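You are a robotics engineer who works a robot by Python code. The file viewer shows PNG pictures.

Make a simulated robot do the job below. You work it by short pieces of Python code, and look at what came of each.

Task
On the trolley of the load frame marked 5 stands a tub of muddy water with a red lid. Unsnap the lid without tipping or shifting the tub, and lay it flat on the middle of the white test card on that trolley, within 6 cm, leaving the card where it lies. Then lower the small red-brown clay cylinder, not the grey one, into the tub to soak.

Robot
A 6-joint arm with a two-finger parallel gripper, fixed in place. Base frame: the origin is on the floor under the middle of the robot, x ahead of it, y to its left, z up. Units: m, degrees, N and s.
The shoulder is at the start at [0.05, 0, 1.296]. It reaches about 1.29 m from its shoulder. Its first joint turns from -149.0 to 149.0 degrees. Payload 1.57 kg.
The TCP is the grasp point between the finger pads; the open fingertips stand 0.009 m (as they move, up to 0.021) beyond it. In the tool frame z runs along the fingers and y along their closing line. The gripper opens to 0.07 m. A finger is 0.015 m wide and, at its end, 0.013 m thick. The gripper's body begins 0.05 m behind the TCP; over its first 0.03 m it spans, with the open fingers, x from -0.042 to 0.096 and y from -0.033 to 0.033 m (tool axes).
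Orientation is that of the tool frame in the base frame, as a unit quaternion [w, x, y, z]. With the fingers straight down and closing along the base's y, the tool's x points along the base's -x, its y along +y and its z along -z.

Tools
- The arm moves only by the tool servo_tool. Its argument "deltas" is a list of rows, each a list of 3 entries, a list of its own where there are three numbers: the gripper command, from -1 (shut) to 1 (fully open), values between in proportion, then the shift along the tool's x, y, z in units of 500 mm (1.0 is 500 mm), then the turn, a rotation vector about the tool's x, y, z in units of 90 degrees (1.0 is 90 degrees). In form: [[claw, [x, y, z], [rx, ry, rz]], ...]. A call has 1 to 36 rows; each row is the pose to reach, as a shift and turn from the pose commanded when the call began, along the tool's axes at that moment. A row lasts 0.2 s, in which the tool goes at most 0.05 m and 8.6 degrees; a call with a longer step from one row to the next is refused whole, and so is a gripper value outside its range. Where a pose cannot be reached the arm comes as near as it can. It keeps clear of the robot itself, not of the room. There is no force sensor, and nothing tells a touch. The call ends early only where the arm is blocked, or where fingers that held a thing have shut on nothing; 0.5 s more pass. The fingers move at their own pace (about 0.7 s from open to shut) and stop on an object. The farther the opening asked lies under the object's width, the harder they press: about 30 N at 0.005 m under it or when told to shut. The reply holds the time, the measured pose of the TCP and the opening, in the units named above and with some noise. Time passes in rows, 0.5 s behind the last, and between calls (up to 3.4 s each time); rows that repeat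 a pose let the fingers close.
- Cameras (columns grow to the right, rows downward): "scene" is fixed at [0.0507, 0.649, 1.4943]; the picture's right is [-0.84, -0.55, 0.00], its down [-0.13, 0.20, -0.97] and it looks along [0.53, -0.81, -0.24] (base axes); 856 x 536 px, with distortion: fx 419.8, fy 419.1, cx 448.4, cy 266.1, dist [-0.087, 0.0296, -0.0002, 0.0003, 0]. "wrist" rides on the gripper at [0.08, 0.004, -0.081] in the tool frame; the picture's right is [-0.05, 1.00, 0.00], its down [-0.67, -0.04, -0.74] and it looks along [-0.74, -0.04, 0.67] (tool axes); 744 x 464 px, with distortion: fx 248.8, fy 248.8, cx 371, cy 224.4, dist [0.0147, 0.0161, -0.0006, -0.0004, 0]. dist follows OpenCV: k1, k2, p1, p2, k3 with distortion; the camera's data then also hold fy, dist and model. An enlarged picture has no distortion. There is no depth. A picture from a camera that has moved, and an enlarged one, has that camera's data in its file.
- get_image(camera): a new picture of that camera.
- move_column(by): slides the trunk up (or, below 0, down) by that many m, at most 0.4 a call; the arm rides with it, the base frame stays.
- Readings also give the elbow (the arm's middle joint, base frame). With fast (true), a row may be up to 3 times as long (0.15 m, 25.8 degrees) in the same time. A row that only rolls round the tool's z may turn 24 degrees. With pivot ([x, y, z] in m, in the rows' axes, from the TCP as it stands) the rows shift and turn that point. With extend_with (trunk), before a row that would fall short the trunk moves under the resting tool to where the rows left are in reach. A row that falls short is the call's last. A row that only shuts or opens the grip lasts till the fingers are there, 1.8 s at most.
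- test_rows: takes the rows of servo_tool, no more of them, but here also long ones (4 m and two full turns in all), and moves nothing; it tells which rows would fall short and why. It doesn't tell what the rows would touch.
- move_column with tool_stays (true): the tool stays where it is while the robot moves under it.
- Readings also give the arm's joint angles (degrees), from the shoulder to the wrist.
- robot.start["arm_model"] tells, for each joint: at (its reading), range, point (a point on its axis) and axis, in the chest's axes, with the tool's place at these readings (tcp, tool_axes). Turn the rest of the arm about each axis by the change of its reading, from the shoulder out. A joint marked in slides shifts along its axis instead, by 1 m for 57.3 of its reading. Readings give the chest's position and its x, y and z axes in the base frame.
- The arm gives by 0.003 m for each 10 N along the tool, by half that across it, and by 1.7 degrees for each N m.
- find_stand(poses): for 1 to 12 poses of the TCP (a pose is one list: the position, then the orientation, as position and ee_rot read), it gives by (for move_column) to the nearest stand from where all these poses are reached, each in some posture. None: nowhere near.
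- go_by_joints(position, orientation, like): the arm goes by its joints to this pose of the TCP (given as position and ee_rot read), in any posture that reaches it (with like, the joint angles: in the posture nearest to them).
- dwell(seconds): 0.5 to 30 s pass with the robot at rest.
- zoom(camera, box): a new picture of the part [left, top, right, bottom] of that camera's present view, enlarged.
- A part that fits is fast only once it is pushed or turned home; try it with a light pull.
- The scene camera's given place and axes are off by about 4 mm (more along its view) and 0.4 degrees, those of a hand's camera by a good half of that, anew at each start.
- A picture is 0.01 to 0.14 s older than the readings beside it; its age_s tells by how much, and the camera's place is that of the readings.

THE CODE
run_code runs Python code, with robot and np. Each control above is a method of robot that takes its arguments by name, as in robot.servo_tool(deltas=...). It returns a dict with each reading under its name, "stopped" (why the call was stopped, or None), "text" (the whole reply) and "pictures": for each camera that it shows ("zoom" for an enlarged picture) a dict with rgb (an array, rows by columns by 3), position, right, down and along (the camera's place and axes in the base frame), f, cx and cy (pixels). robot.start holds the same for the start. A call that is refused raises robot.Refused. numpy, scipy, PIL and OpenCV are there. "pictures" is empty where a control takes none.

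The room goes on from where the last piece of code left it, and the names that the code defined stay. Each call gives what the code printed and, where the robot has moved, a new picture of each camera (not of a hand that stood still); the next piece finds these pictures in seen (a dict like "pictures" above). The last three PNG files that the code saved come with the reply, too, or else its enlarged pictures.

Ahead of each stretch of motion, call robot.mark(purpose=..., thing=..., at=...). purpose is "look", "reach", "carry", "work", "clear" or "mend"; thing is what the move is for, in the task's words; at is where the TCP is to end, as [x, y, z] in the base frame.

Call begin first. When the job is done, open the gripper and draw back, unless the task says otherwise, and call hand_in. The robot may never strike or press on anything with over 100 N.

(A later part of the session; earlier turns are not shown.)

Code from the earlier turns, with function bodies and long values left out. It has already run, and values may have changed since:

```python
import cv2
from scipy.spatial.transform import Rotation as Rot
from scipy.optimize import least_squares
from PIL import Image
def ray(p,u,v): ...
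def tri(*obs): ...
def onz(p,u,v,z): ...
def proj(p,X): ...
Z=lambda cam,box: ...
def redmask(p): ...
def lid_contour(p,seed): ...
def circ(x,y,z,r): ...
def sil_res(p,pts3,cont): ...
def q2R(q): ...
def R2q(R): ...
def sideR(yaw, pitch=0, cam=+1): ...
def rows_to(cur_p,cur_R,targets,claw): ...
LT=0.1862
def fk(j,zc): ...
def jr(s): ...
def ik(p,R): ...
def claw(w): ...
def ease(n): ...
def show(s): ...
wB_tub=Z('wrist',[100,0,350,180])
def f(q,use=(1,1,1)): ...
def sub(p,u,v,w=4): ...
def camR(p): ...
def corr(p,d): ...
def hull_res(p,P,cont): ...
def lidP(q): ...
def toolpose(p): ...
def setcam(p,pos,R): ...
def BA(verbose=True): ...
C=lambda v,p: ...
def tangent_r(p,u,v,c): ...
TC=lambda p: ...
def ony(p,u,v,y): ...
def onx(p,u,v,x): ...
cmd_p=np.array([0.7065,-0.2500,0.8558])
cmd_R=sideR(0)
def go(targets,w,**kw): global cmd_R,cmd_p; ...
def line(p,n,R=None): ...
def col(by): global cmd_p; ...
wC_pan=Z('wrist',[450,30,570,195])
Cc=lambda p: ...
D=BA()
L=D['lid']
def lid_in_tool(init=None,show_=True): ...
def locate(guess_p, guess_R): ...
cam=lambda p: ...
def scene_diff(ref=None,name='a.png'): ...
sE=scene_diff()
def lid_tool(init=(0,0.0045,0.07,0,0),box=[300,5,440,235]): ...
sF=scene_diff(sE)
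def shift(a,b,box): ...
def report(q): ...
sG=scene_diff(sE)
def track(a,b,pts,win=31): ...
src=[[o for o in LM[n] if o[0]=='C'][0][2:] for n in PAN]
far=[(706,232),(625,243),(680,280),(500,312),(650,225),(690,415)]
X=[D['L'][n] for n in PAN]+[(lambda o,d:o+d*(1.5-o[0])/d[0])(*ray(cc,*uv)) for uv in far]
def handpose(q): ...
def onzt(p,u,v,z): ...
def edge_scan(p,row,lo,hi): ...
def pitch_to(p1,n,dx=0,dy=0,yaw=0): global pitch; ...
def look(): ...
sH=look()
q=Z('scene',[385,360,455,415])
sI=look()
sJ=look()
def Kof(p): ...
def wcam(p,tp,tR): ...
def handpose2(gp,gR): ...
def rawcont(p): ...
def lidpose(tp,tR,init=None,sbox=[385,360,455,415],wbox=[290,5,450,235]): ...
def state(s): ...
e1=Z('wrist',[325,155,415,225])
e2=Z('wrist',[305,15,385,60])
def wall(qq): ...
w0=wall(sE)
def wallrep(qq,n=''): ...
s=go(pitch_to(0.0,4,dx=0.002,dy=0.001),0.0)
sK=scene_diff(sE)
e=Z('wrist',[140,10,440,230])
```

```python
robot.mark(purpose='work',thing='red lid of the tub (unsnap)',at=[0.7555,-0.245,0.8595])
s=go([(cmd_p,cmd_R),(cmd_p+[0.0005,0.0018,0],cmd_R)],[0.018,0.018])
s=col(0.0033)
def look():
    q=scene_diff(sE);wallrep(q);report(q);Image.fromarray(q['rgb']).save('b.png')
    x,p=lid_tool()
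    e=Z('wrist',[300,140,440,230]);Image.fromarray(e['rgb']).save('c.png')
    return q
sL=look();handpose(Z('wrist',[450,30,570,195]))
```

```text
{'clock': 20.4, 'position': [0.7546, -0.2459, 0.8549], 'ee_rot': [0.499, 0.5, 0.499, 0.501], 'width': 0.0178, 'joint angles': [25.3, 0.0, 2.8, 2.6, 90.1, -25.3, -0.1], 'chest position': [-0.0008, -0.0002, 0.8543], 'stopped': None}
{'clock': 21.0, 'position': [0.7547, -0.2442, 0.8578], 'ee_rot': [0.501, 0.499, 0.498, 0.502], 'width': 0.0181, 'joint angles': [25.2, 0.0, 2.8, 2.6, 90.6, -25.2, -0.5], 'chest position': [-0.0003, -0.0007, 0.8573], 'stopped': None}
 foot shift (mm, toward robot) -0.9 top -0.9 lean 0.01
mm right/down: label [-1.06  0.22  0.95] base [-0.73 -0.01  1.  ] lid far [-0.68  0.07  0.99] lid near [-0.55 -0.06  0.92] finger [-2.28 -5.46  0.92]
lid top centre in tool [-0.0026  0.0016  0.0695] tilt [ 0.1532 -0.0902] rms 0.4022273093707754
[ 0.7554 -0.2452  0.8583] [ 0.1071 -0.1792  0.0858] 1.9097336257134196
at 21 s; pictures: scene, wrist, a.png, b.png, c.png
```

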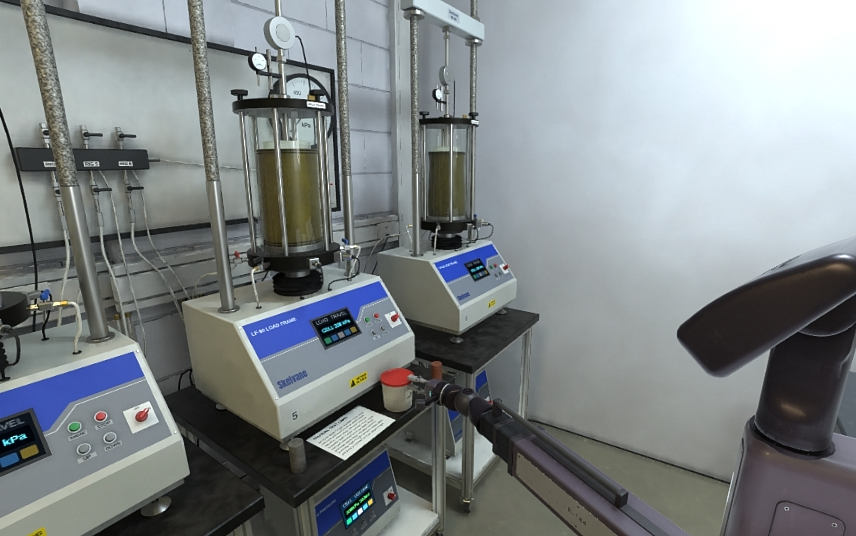

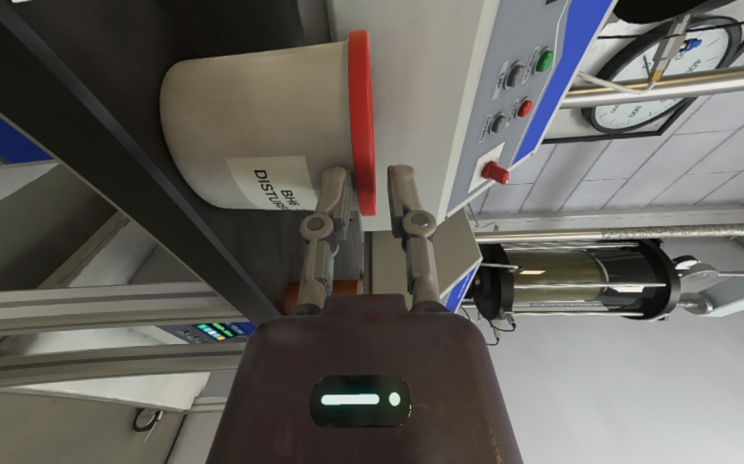

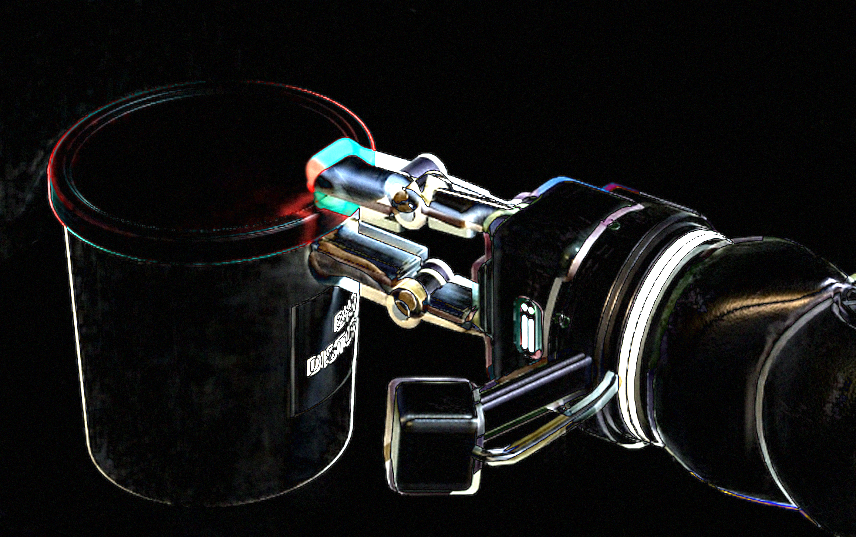

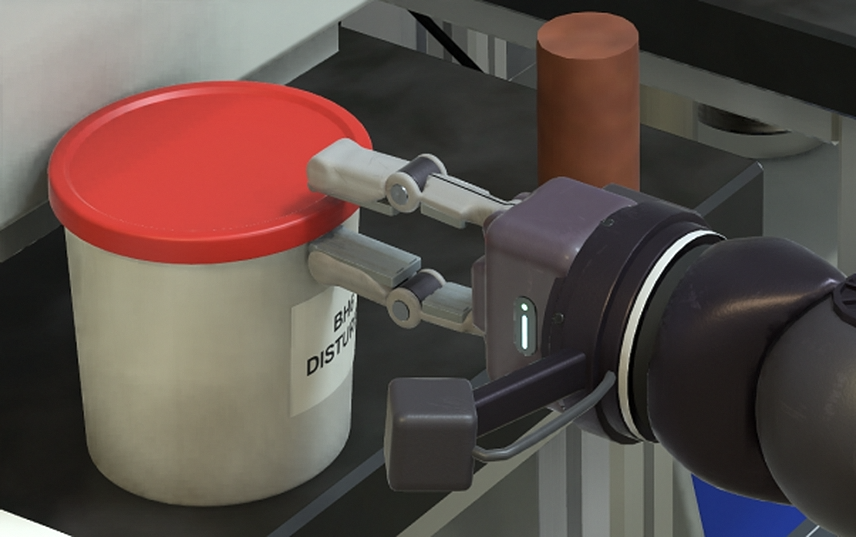

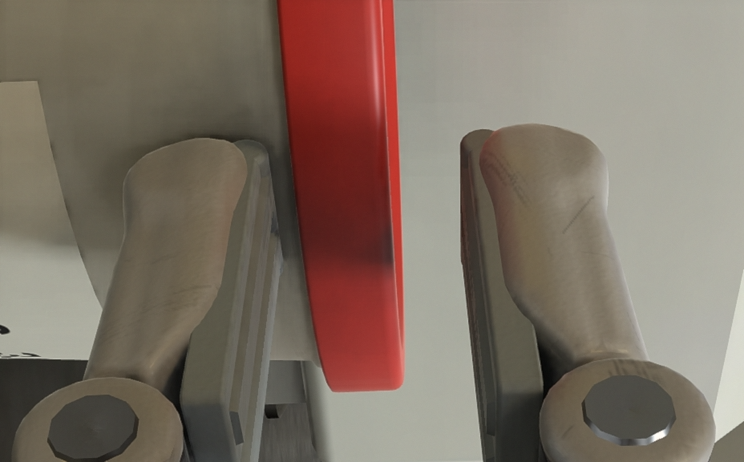

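```python
s=go(pitch_to(-0.2,3,dx=0.005),0.018)
sM=look();handpose(Z('wrist',[450,30,570,195]))
```

```text
{'clock': 21.6, 'position': [0.7552, -0.2442, 0.8583], 'ee_rot': [0.499, 0.501, 0.501, 0.499], 'width': 0.0184, 'joint angles': [25.2, 0.0, 2.8, 2.6, 89.7, -25.1, 0.3], 'chest position': [-0.0008, 0.0011, 0.8584], 'stopped': None}
 foot shift (mm, toward robot) -1.0 top -1.1 lean 0.07
mm right/down: label [-1.07  0.02  0.95] base [-0.8  -0.09  1.  ] lid far [-0.79  0.04  0.99] lid near [-0.53 -0.1   0.9 ] finger [-2.41 -6.16  0.91]
lid top centre in tool [-0.0025  0.0014  0.0693] tilt [-0.107  -0.0356] rms 0.4562550648381288
[ 0.7557 -0.2452  0.8589] [0.1364 0.1345 0.011 ] 1.9372965842178729
at 22 s; pictures: scene, wrist, a.png, b.png, c.png
```

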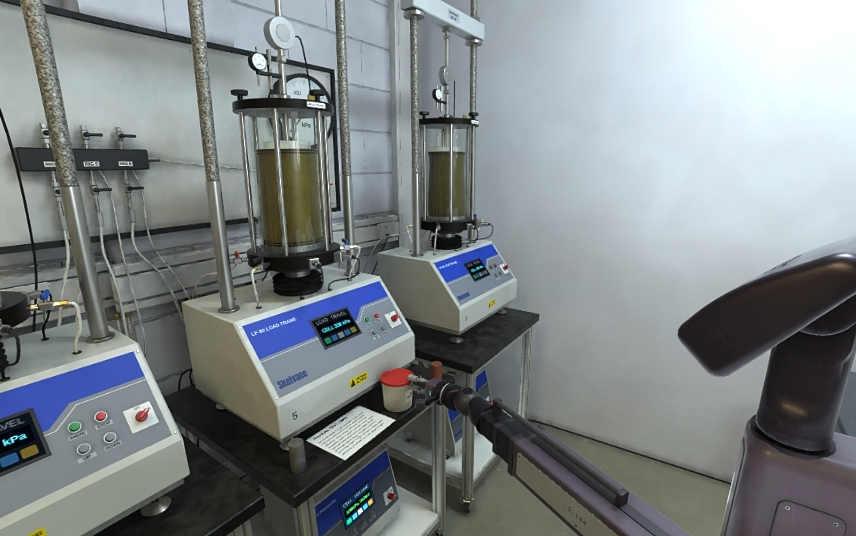

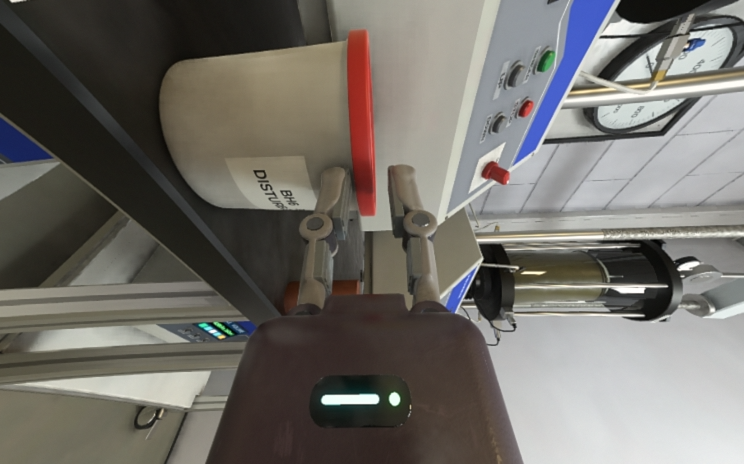

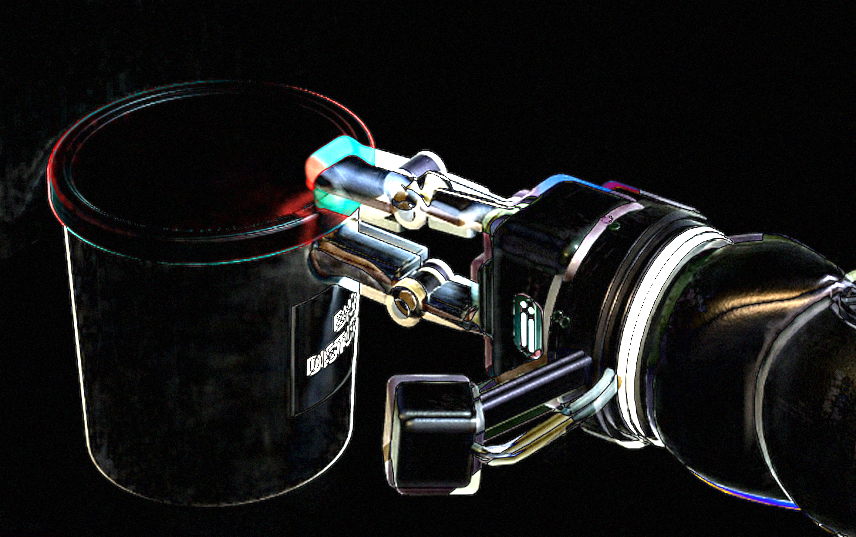

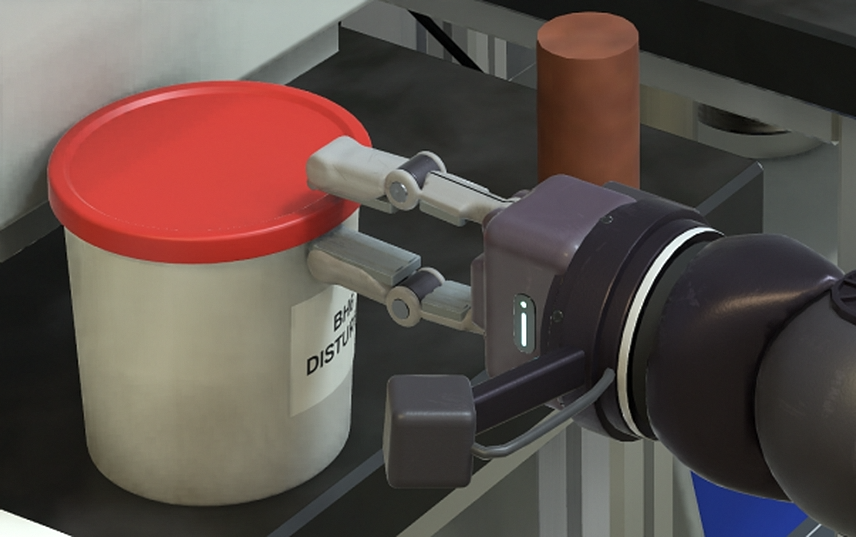

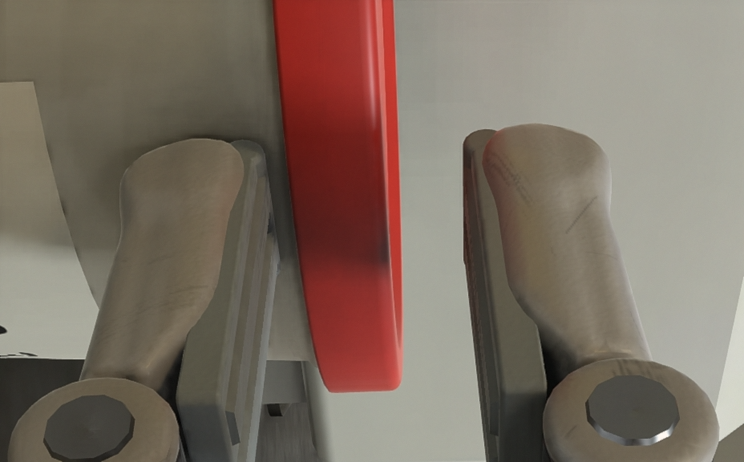

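```python
base_p,base_R=cmd_p.copy(),cmd_R
roll=0.0
def roll_pose(phi,fx=-0.0026,fy=-0.011):
    a=np.radians(phi);R=base_R*Rot.from_euler('z',a)
    dx=fx-(fx*np.cos(a)-fy*np.sin(a))
    return base_p+base_R.apply([dx,0,0]),R
s=go([roll_pose(a) for a in (6,12,16,19,22)],0.018)
def look2():
    q=scene_diff(sE);wallrep(q);report(q);Image.fromarray(q['rgb']).save('b.png')
    e=Z('wrist',[230,10,450,235]);Image.fromarray(e['rgb']).save('c.png')
    return q
sN=look2()
```

```text
{'clock': 22.9, 'position': [0.7547, -0.248, 0.8584], 'ee_rot': [0.393, 0.585, 0.401, 0.585], 'width': 0.019, 'joint angles': [25.7, 0.0, 2.9, 2.7, 89.3, -26.1, 22.3], 'chest position': [-0.0006, 0.0011, 0.8583], 'stopped': None}
 foot shift (mm, toward robot) -0.6 top -1.0 lean 0.3
mm right/down: label [-0.96 -0.35  0.94] base [-0.59 -0.26  1.  ] lid far [-0.72 -0.19  0.99] lid near [-0.11 -0.04  0.84] finger [ 4.71 -8.6   0.6 ]
at 23 s; pictures: scene, wrist, a.png, b.png, c.png
```

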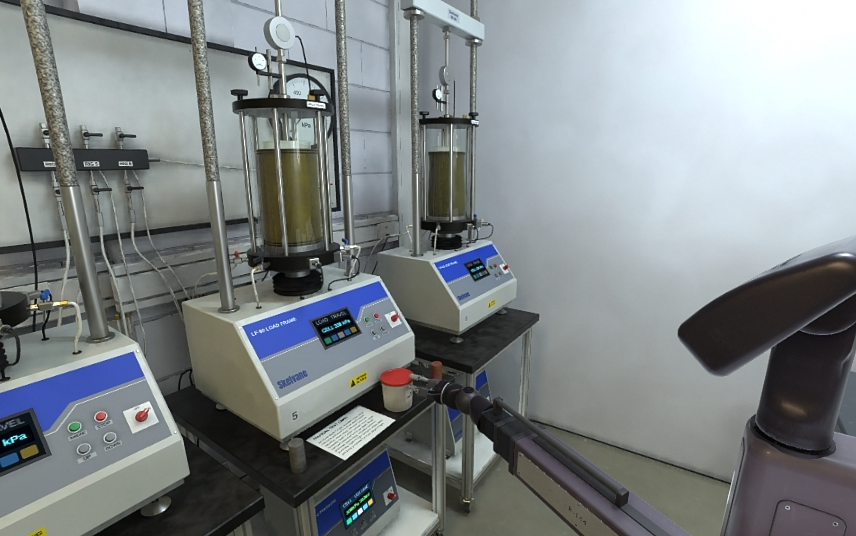

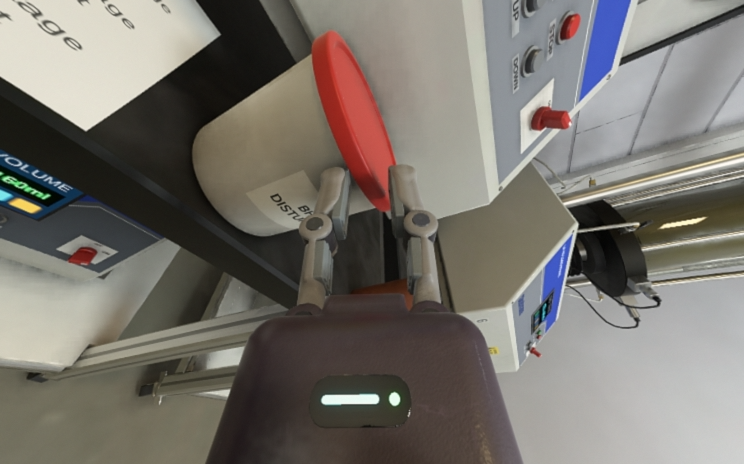

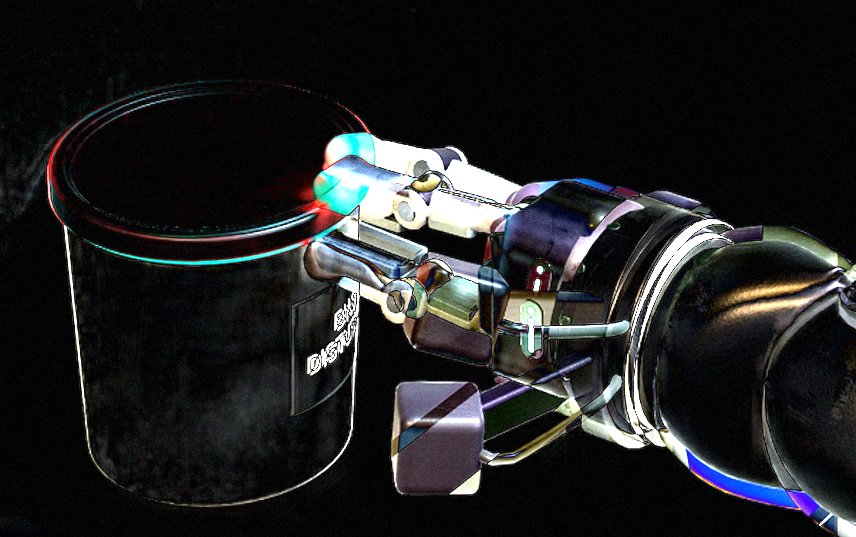

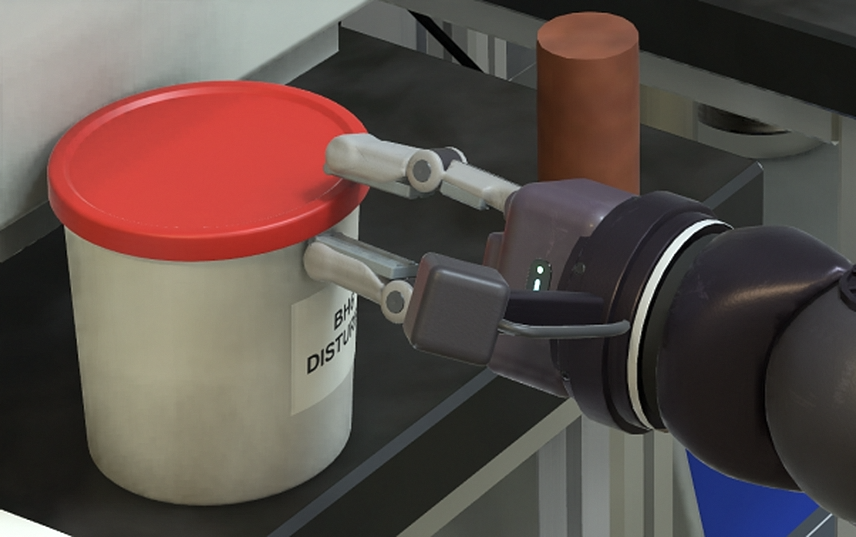

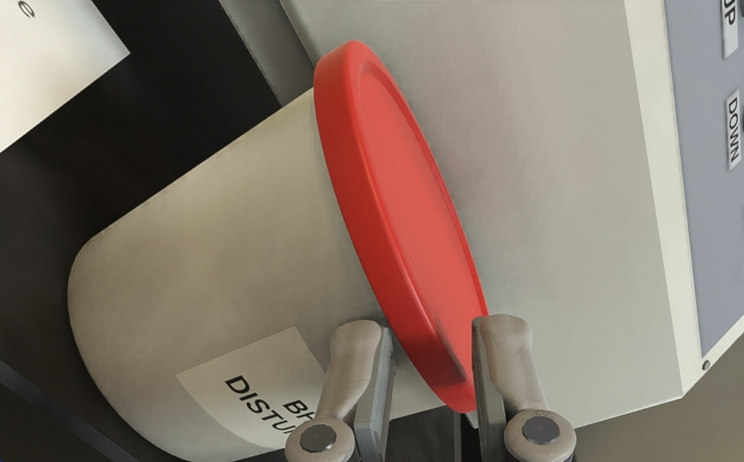

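```python
def gam(a,g=0.65): return np.clip((a/255.)**g*255,0,255).astype(np.uint8)
e=Z('wrist',[310,140,400,205]);Image.fromarray(gam(e['rgb'])).save('a.png')
Image.fromarray(np.clip(np.abs(sN['rgb'].astype(int)-sM['rgb'])*4,0,255).astype(np.uint8)).save('b.png')
def vedge(qq,x0,x1,y0,y1,ch):
    a=qq['rgb'].astype(float);g=(a[...,0]-a[...,1]) if ch=='r' else a.mean(2);out=[]
    for x in range(x0,x1):
        d=np.abs(np.diff(cv2.GaussianBlur(g[y0:y1,x:x+1],(1,5),0)[:,0]));k=int(np.clip(d.argmax(),1,len(d)-2));out.append(y0+k+0.5*(d[k-1]-d[k+1])/(d[k-1]-2*d[k]+d[k+1]))
    return np.mean(out)
def gaprep(qq,n=''):
    print(n,'lid skirt up mm',round((vedge(sE,200,260,245,285,'r')-vedge(qq,200,260,215,285,'r'))*0.355,2),'foot up mm',round((vedge(sE,215,275,470,520,'g')-vedge(qq,215,275,470,520,'g'))*0.37,2))
for n,qq in (('F',sF),('G',sG),('K',sK),('L',sL),('M',sM),('N',sN)): gaprep(qq,n)
x,p=lid_tool(init=(0,0.001,0.07,0,np.radians(-21)),box=[280,10,430,235])
```

```text
F lid skirt up mm 0.93 foot up mm 0.44
G lid skirt up mm 4.45 foot up mm 1.58
K lid skirt up mm 0.33 foot up mm 0.26
L lid skirt up mm 0.15 foot up mm 0.17
M lid skirt up mm 0.29 foot up mm 0.28
N lid skirt up mm 1.22 foot up mm 0.51
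lid top centre in tool [0.0018 0.0016 0.0711] tilt [ -0.065  -21.0259] rms 3.4865525516433524
at 23 s; pictures: a.png, b.png
```

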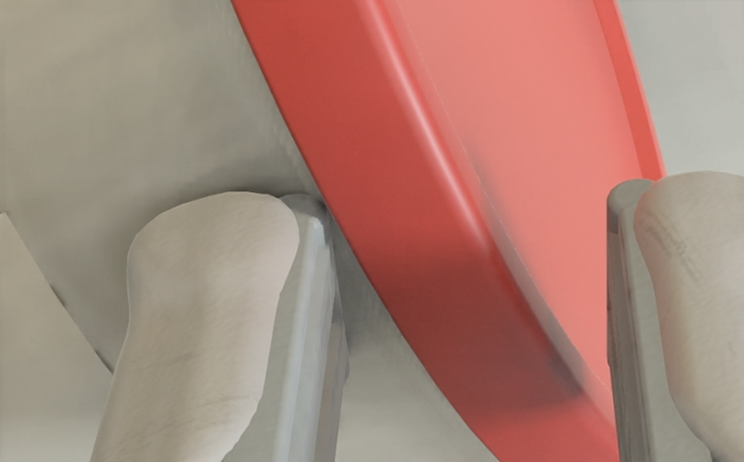

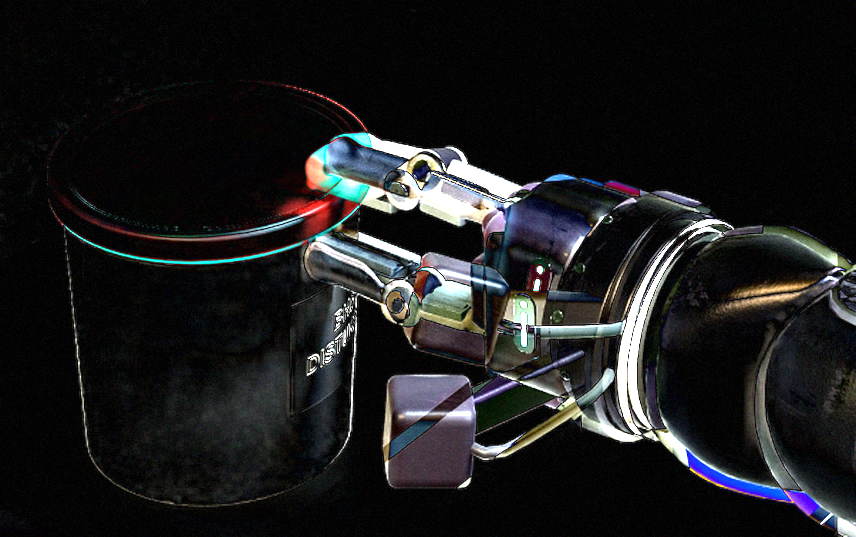

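```python
s=go([roll_pose(a) for a in (26,30,33)],0.018)
sO=look2();gaprep(sO)
e=Z('wrist',[300,130,410,210]);Image.fromarray(gam(e['rgb'])).save('c.png')
```

```text
{'clock': 24.1, 'position': [0.7561, -0.2507, 0.8573], 'ee_rot': [0.338, 0.62, 0.341, 0.621], 'width': 0.02, 'joint angles': [25.7, 0.0, 2.9, 2.7, 89.8, -26.0, 32.8], 'chest position': [-0.0006, 0.0011, 0.8583], 'stopped': None}
 foot shift (mm, toward robot) -0.7 top -1.8 lean 0.7
mm right/down: label [-1.37 -1.61  0.84] base [-1.02 -0.99  0.99] lid far [-0.3  -0.26  0.93] lid near [ 0.21 -0.26  0.82] finger [  2.64 -11.31   0.57]
 lid skirt up mm 2.95 foot up mm 1.56
at 24 s; pictures: scene, wrist, a.png, b.png, c.png
```

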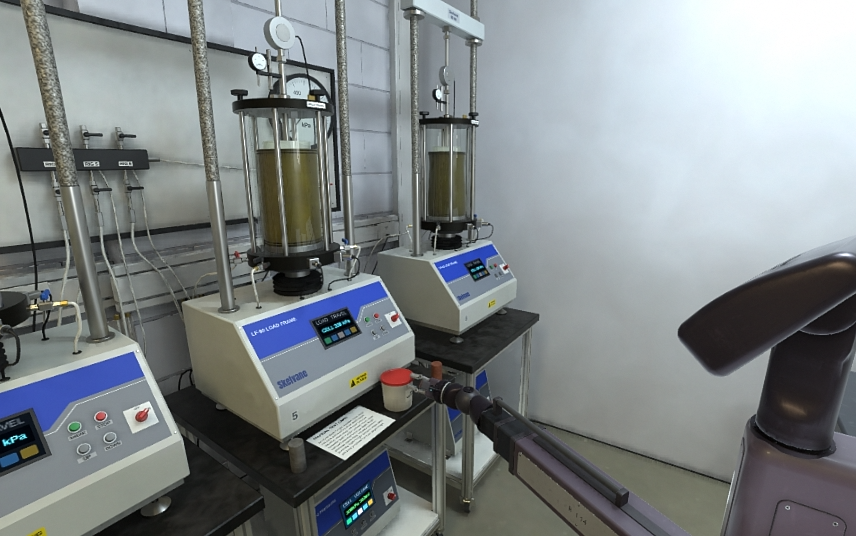

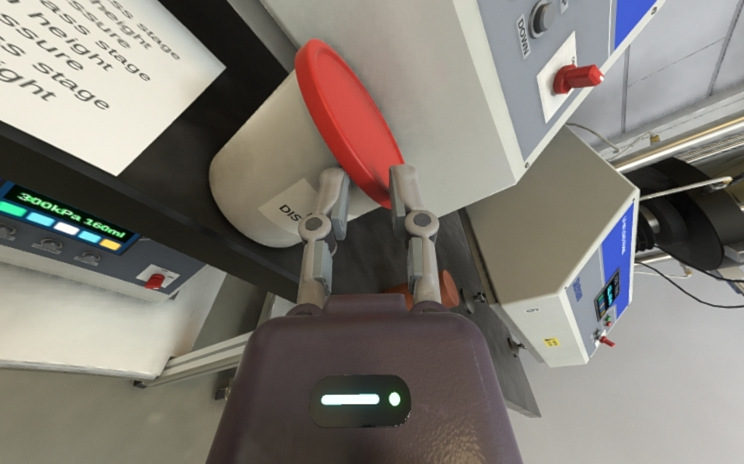

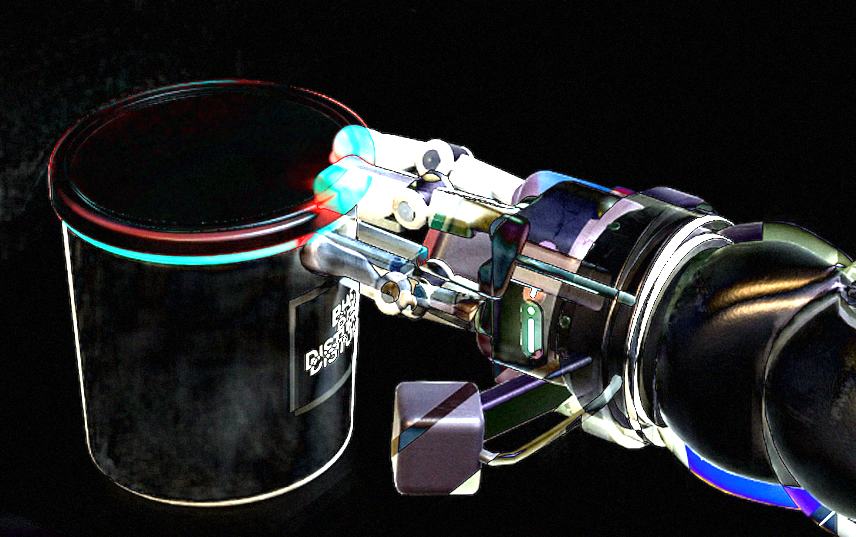

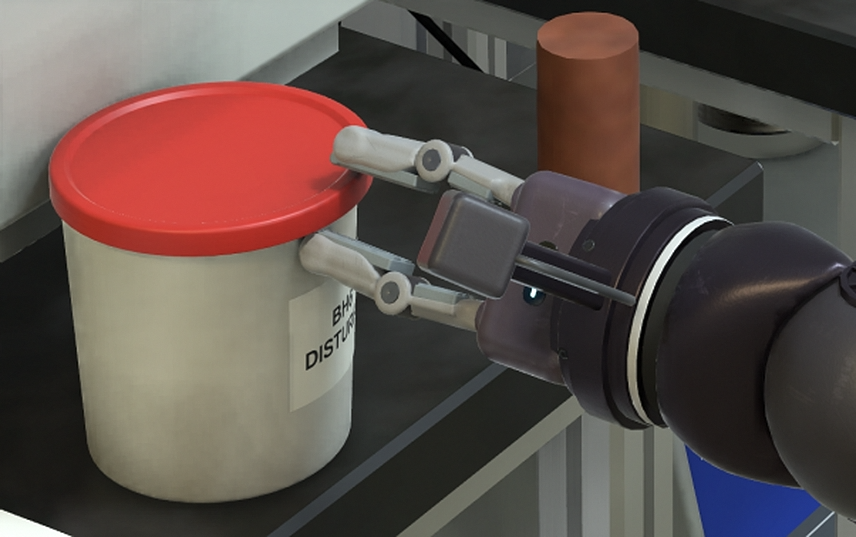

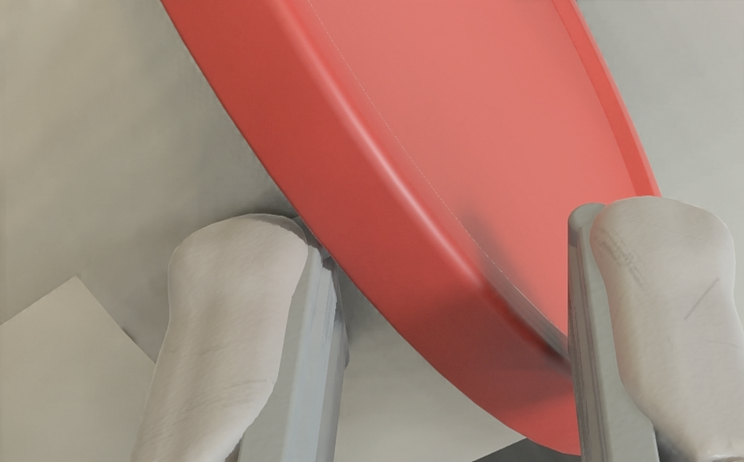

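```python
tg=[]
for a,back in ((25,0.001),(17,0.0025),(9,0.004),(2,0.0055),(0,0.006)):
    p_,R_=roll_pose(a);tg.append((p_-[back,0,0],R_))
tg.append((tg[-1][0]+[0,-0.0025,0],tg[-1][1]))
s=go(tg,0.018)
sP=look();gaprep(sP);handpose(Z('wrist',[450,30,570,195]))
e=Z('wrist',[315,20,395,65]);Image.fromarray(e['rgb']).save('a.png')
```

```text
{'clock': 25.7, 'position': [0.7554, -0.2456, 0.8587], 'ee_rot': [0.435, 0.558, 0.432, 0.559], 'width': 0.0168, 'joint angles': [25.3, 0.0, 2.8, 2.6, 90.3, -25.2, 14.2], 'chest position': [-0.0003, 0.0012, 0.8583], 'stopped': 'stopped in row 3: the held thing left the tool; the commanded pose is now the measured one'}
 foot shift (mm, toward robot) -1.8 top -1.8 lean 0.03
mm right/down: label [-2.02  0.27  0.92] base [-1.39 -0.18  0.99] lid far [-0.97 -1.15  0.98] lid near [-0.54 -1.05  0.86] finger [ 1.66 -7.61  0.7 ]
lid top centre in tool [0.0002 0.0019 0.0695] tilt [  0.1105 -13.9506] rms 1.9007050400443934
 lid skirt up mm 1.79 foot up mm 0.5
[ 0.6783 -0.201   0.8121] [-3.8752 -0.6224 -3.3484] 86.4763701055237
at 26 s; pictures: scene, wrist, b.png, c.png, a.png
```

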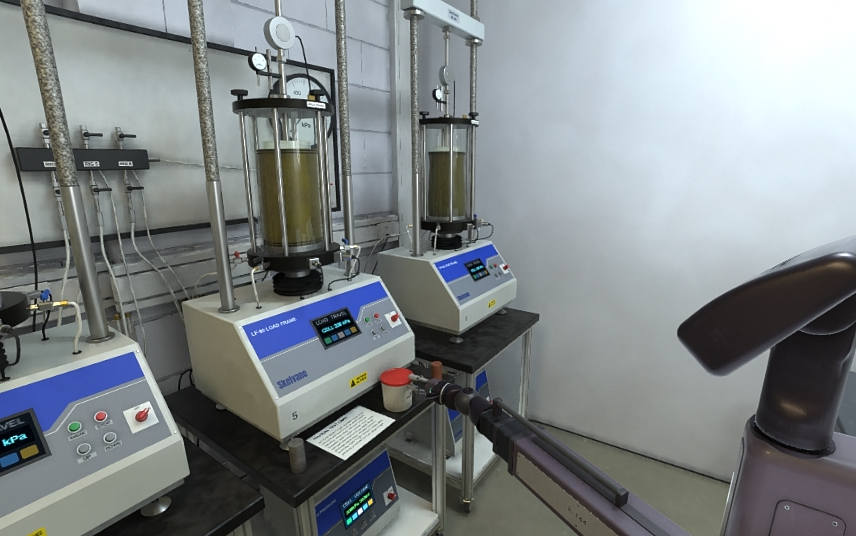

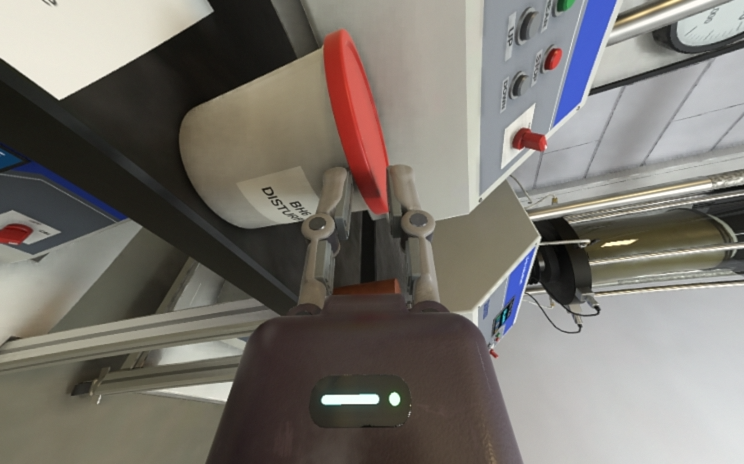

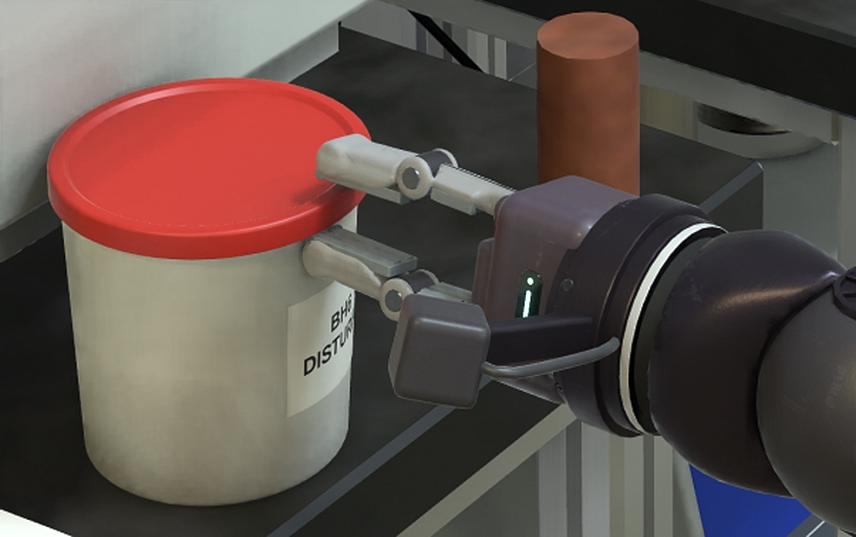

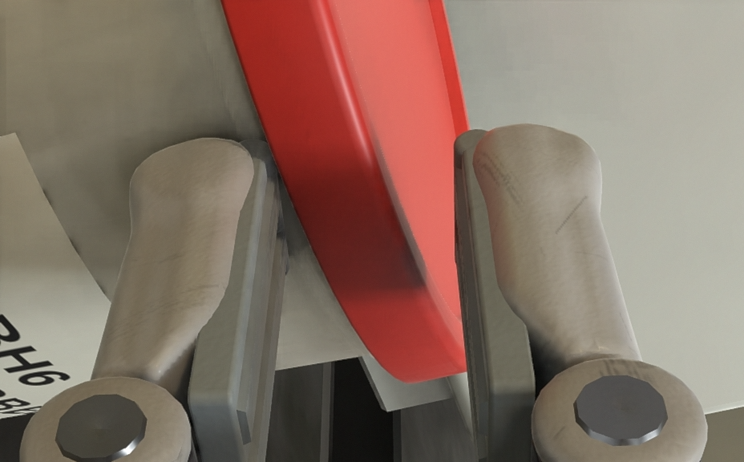

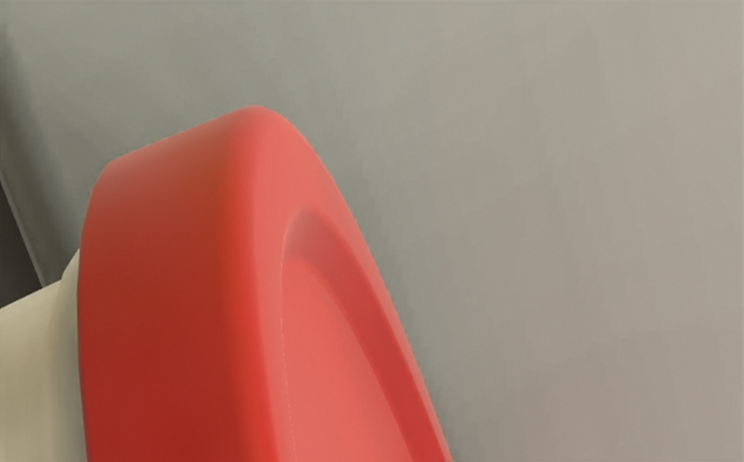

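```python
cmd_p=np.array([0.7555,-0.2462,0.8587]);cmd_R=sideR(0)*Rot.from_euler('z',14.4,degrees=True);pitch=0.0
robot.mark(purpose='reach',thing='red lid of the tub',at=[0.7555,-0.2462,0.8587])
tg=[(cmd_p.copy(),sideR(0)*Rot.from_euler('z',a,degrees=True)) for a in (7,0,0,0,0,0)]
s=go(tg,[0.017,0.017,0.013,0.009,0.004,0.0])
sQ=look();gaprep(sQ);handpose(Z('wrist',[450,30,570,195]))
```

```text
{'clock': 37.2, 'position': [0.755, -0.2454, 0.8582], 'ee_rot': [0.5, 0.502, 0.499, 0.499], 'width': 0.0095, 'joint angles': [25.3, 0.0, 2.8, 2.6, 89.8, -25.1, 0.3], 'chest position': [-0.0004, 0.0011, 0.8583], 'stopped': None}
 foot shift (mm, toward robot) -1.6 top -1.6 lean 0.01
mm right/down: label [-1.82  0.39  0.91] base [-1.29 -0.11  1.  ] lid far [-0.96 -1.21  0.98] lid near [-0.16 -0.89  0.97] finger [-1.48 -2.64  0.98]
lid top centre in tool [-0.0004  0.0035  0.0691] tilt [0.3219 0.0207] rms 0.38763682155921514
 lid skirt up mm 2.29 foot up mm 0.41
[ 0.7554 -0.2466  0.8585] [ 0.1921  0.134  -0.1201] 2.1263290808762636
at 37 s; pictures: scene, wrist, a.png, b.png, c.png
```

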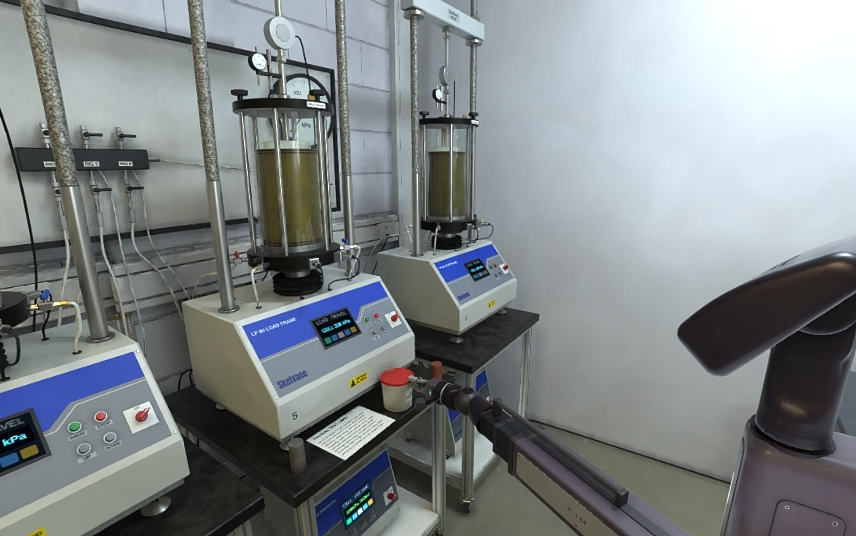

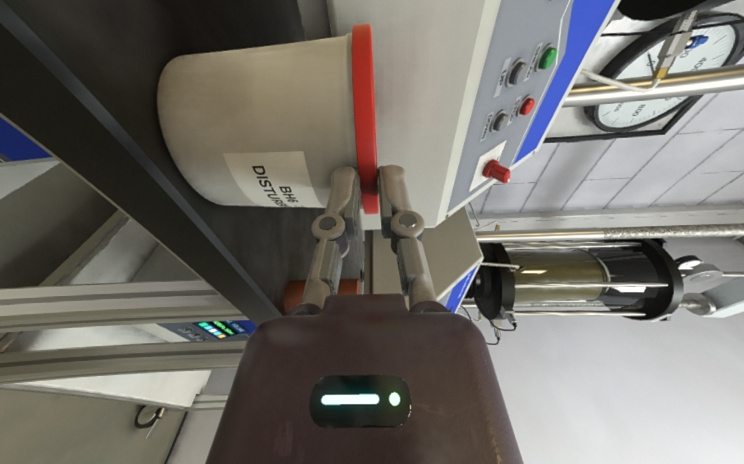

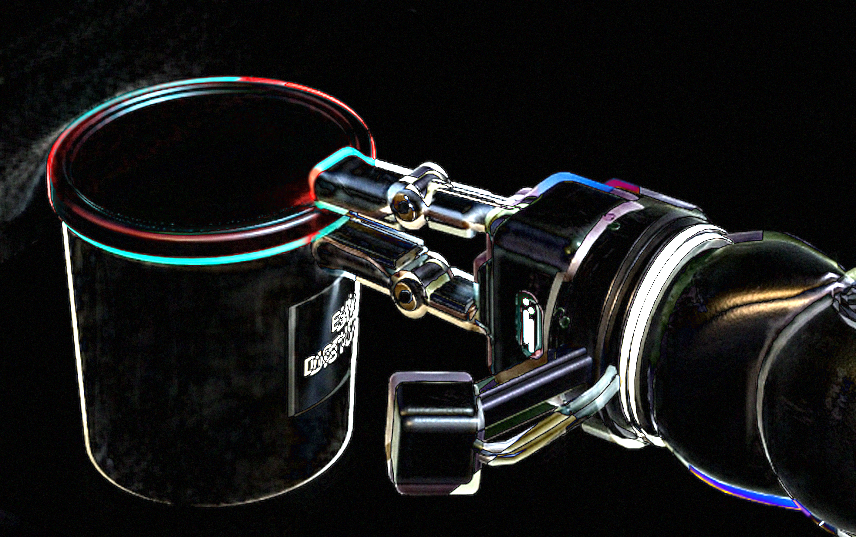

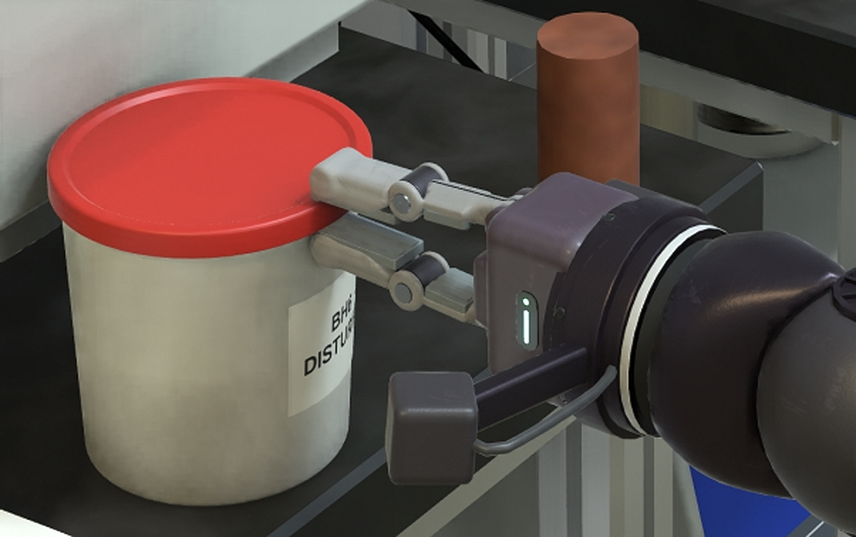

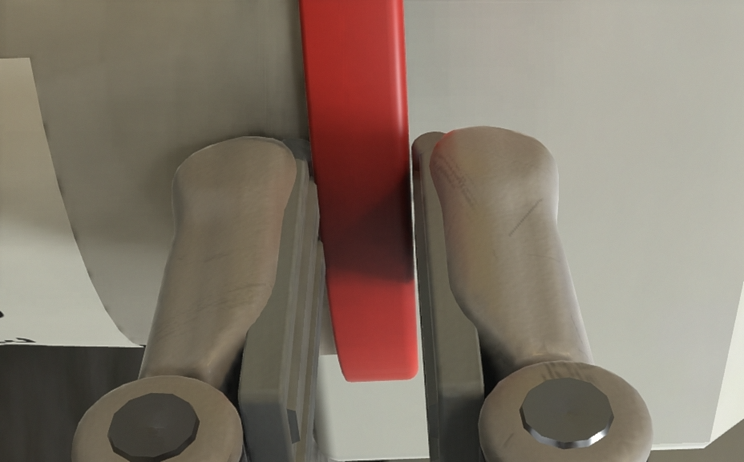

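```python
robot.mark(purpose='carry',thing='red lid, to the white test card',at=[0.749,-0.070,0.765])
w_=cmd_p-cmd_R.apply([0,0,LT])
def wp(dx,dy,pt,yaw=0):
    R=sideR(yaw,pt);return (w_+[dx,dy,0]+R.apply([0,0,LT]),R)
s=go([wp(-0.0007,0,-0.7),wp(-0.001,0,-1.7),wp(-0.002,0,-2.9),wp(-0.005,0,-4.0)],0.0);pitch=-4.0
sR=look();gaprep(sR)
```

```text
{'clock': 38.4, 'position': [0.7508, -0.245, 0.8715], 'ee_rot': [0.518, 0.484, 0.481, 0.516], 'width': 0.0095, 'joint angles': [25.5, 0.0, 2.7, 2.5, 99.1, -25.5, -8.3], 'chest position': [-0.0003, 0.0012, 0.8583], 'stopped': None}
 foot shift (mm, toward robot) -1.6 top -1.6 lean 0.01
mm right/down: label [-1.72  0.27  0.92] base [-1.23 -0.07  1.  ] lid far [ -3.27 -13.     0.76] lid near [  4.44 -12.67   0.79] finger [  3.04 -12.02   0.89]
lid top centre in tool [-0.0005  0.0032  0.0694] tilt [ 0.7633 -0.5541] rms 0.5465373591014155
 lid skirt up mm 14.13 foot up mm 0.34
at 38 s; pictures: scene, wrist, a.png, b.png, c.png
```

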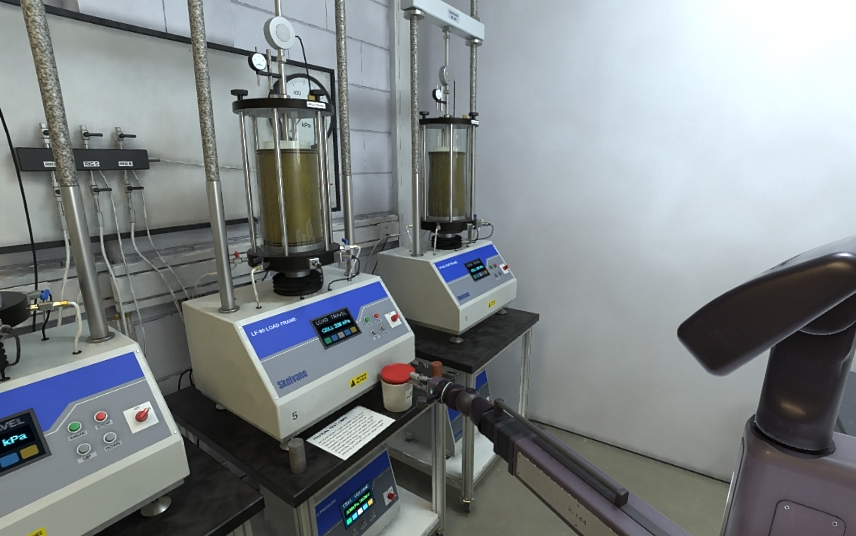

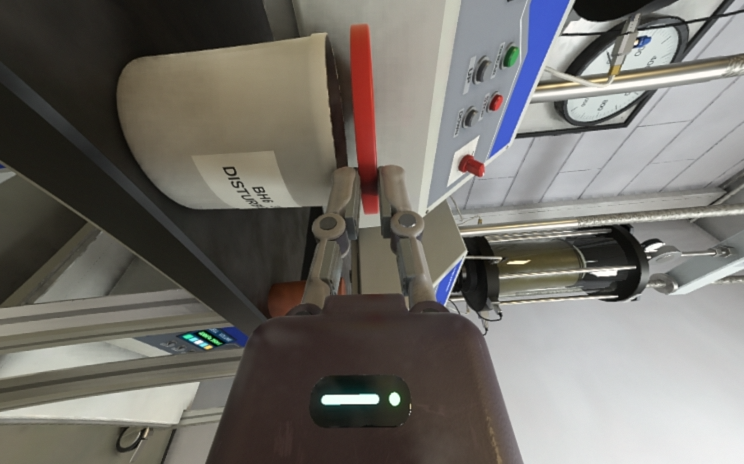

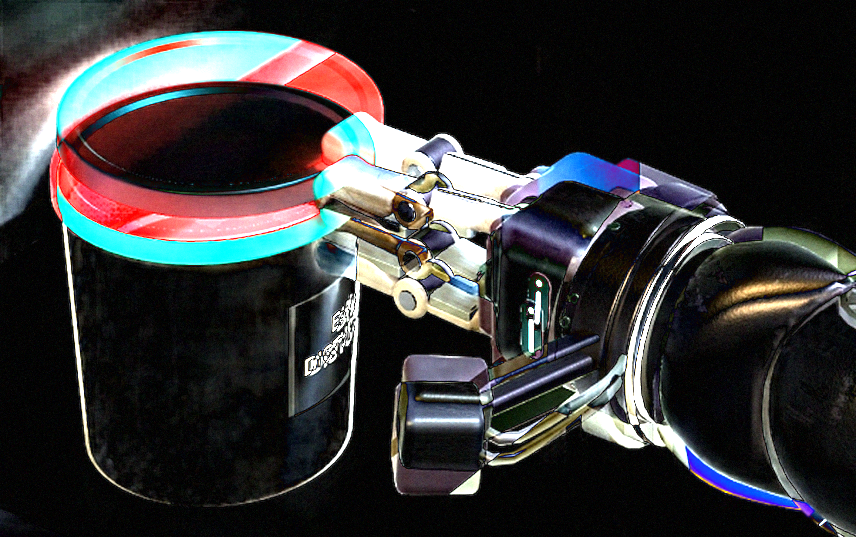

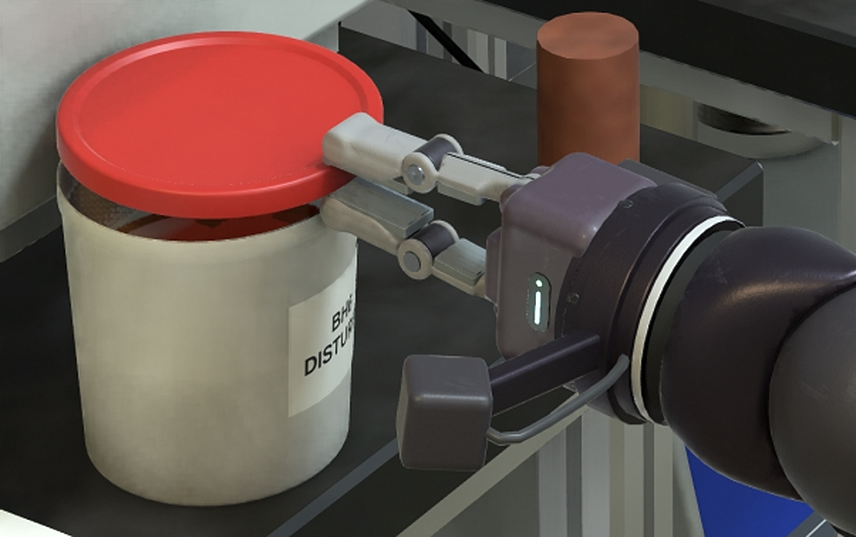

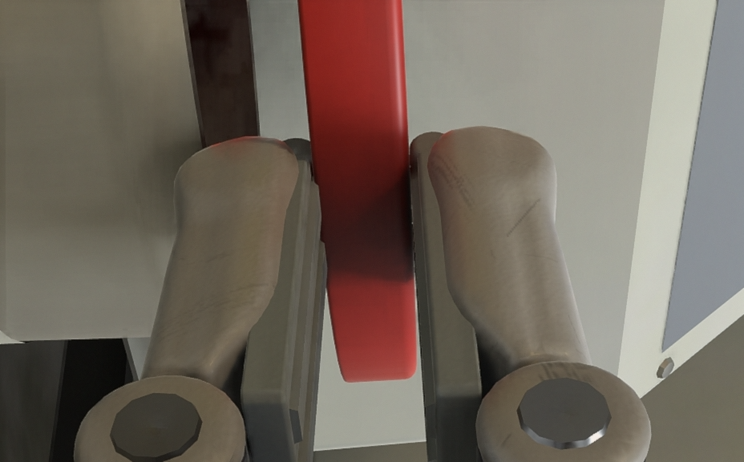

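```python
o,d=ray(C('B',wB_tub),205,461)
for xe in (0.769,0.770,0.771): print(xe,o+d*(xe-o[0])/d[0])
w_=cmd_p-cmd_R.apply([0,0,LT])
S=ease(10);dy=-0.070-cmd_p[1];dx=0.7465-cmd_p[0]
def sm(t): t=np.clip(t,0,1);return t*t*(3-2*t)
tg=[wp(dx*sm(t*4),dy*t,-4+3*sm((t-0.6)/0.4)) for t in S]
print(robot.test_rows(deltas=rows_to(cmd_p,cmd_R,tg,-1))['text'])
robot.mark(purpose='carry',thing='red lid, to the white test card',at=[0.7465,-0.070,0.765])
s=go(tg,0.0);pitch=-1.0
x,p=lid_tool()
e=Z('scene',[300,360,470,480]);Image.fromarray(e['rgb']).save('a.png')
sT=Z('scene',[385,360,455,415]);Image.fromarray(sT['rgb']).save('b.png');wallrep(sT)
```

```text
0.769 [ 0.769  -0.2773  0.757 ]
0.77 [ 0.77   -0.2781  0.7559]
0.771 [ 0.771  -0.2788  0.7549]
every row is in reach
{'clock': 40.8, 'position': [0.7498, -0.0687, 0.862], 'ee_rot': [0.505, 0.495, 0.494, 0.506], 'width': 0.0095, 'joint angles': [7.7, 0.0, 1.2, 1.0, 98.8, -7.7, -8.6], 'chest position': [-0.0003, 0.0012, 0.8583], 'stopped': None}
lid top centre in tool [-0.0007  0.0032  0.0695] tilt [ 0.7836 -0.5177] rms 0.5474287446413161
 foot shift (mm, toward robot) -2.9 top -0.3 lean -1.56
at 41 s; pictures: scene, wrist, a.png, b.png
```

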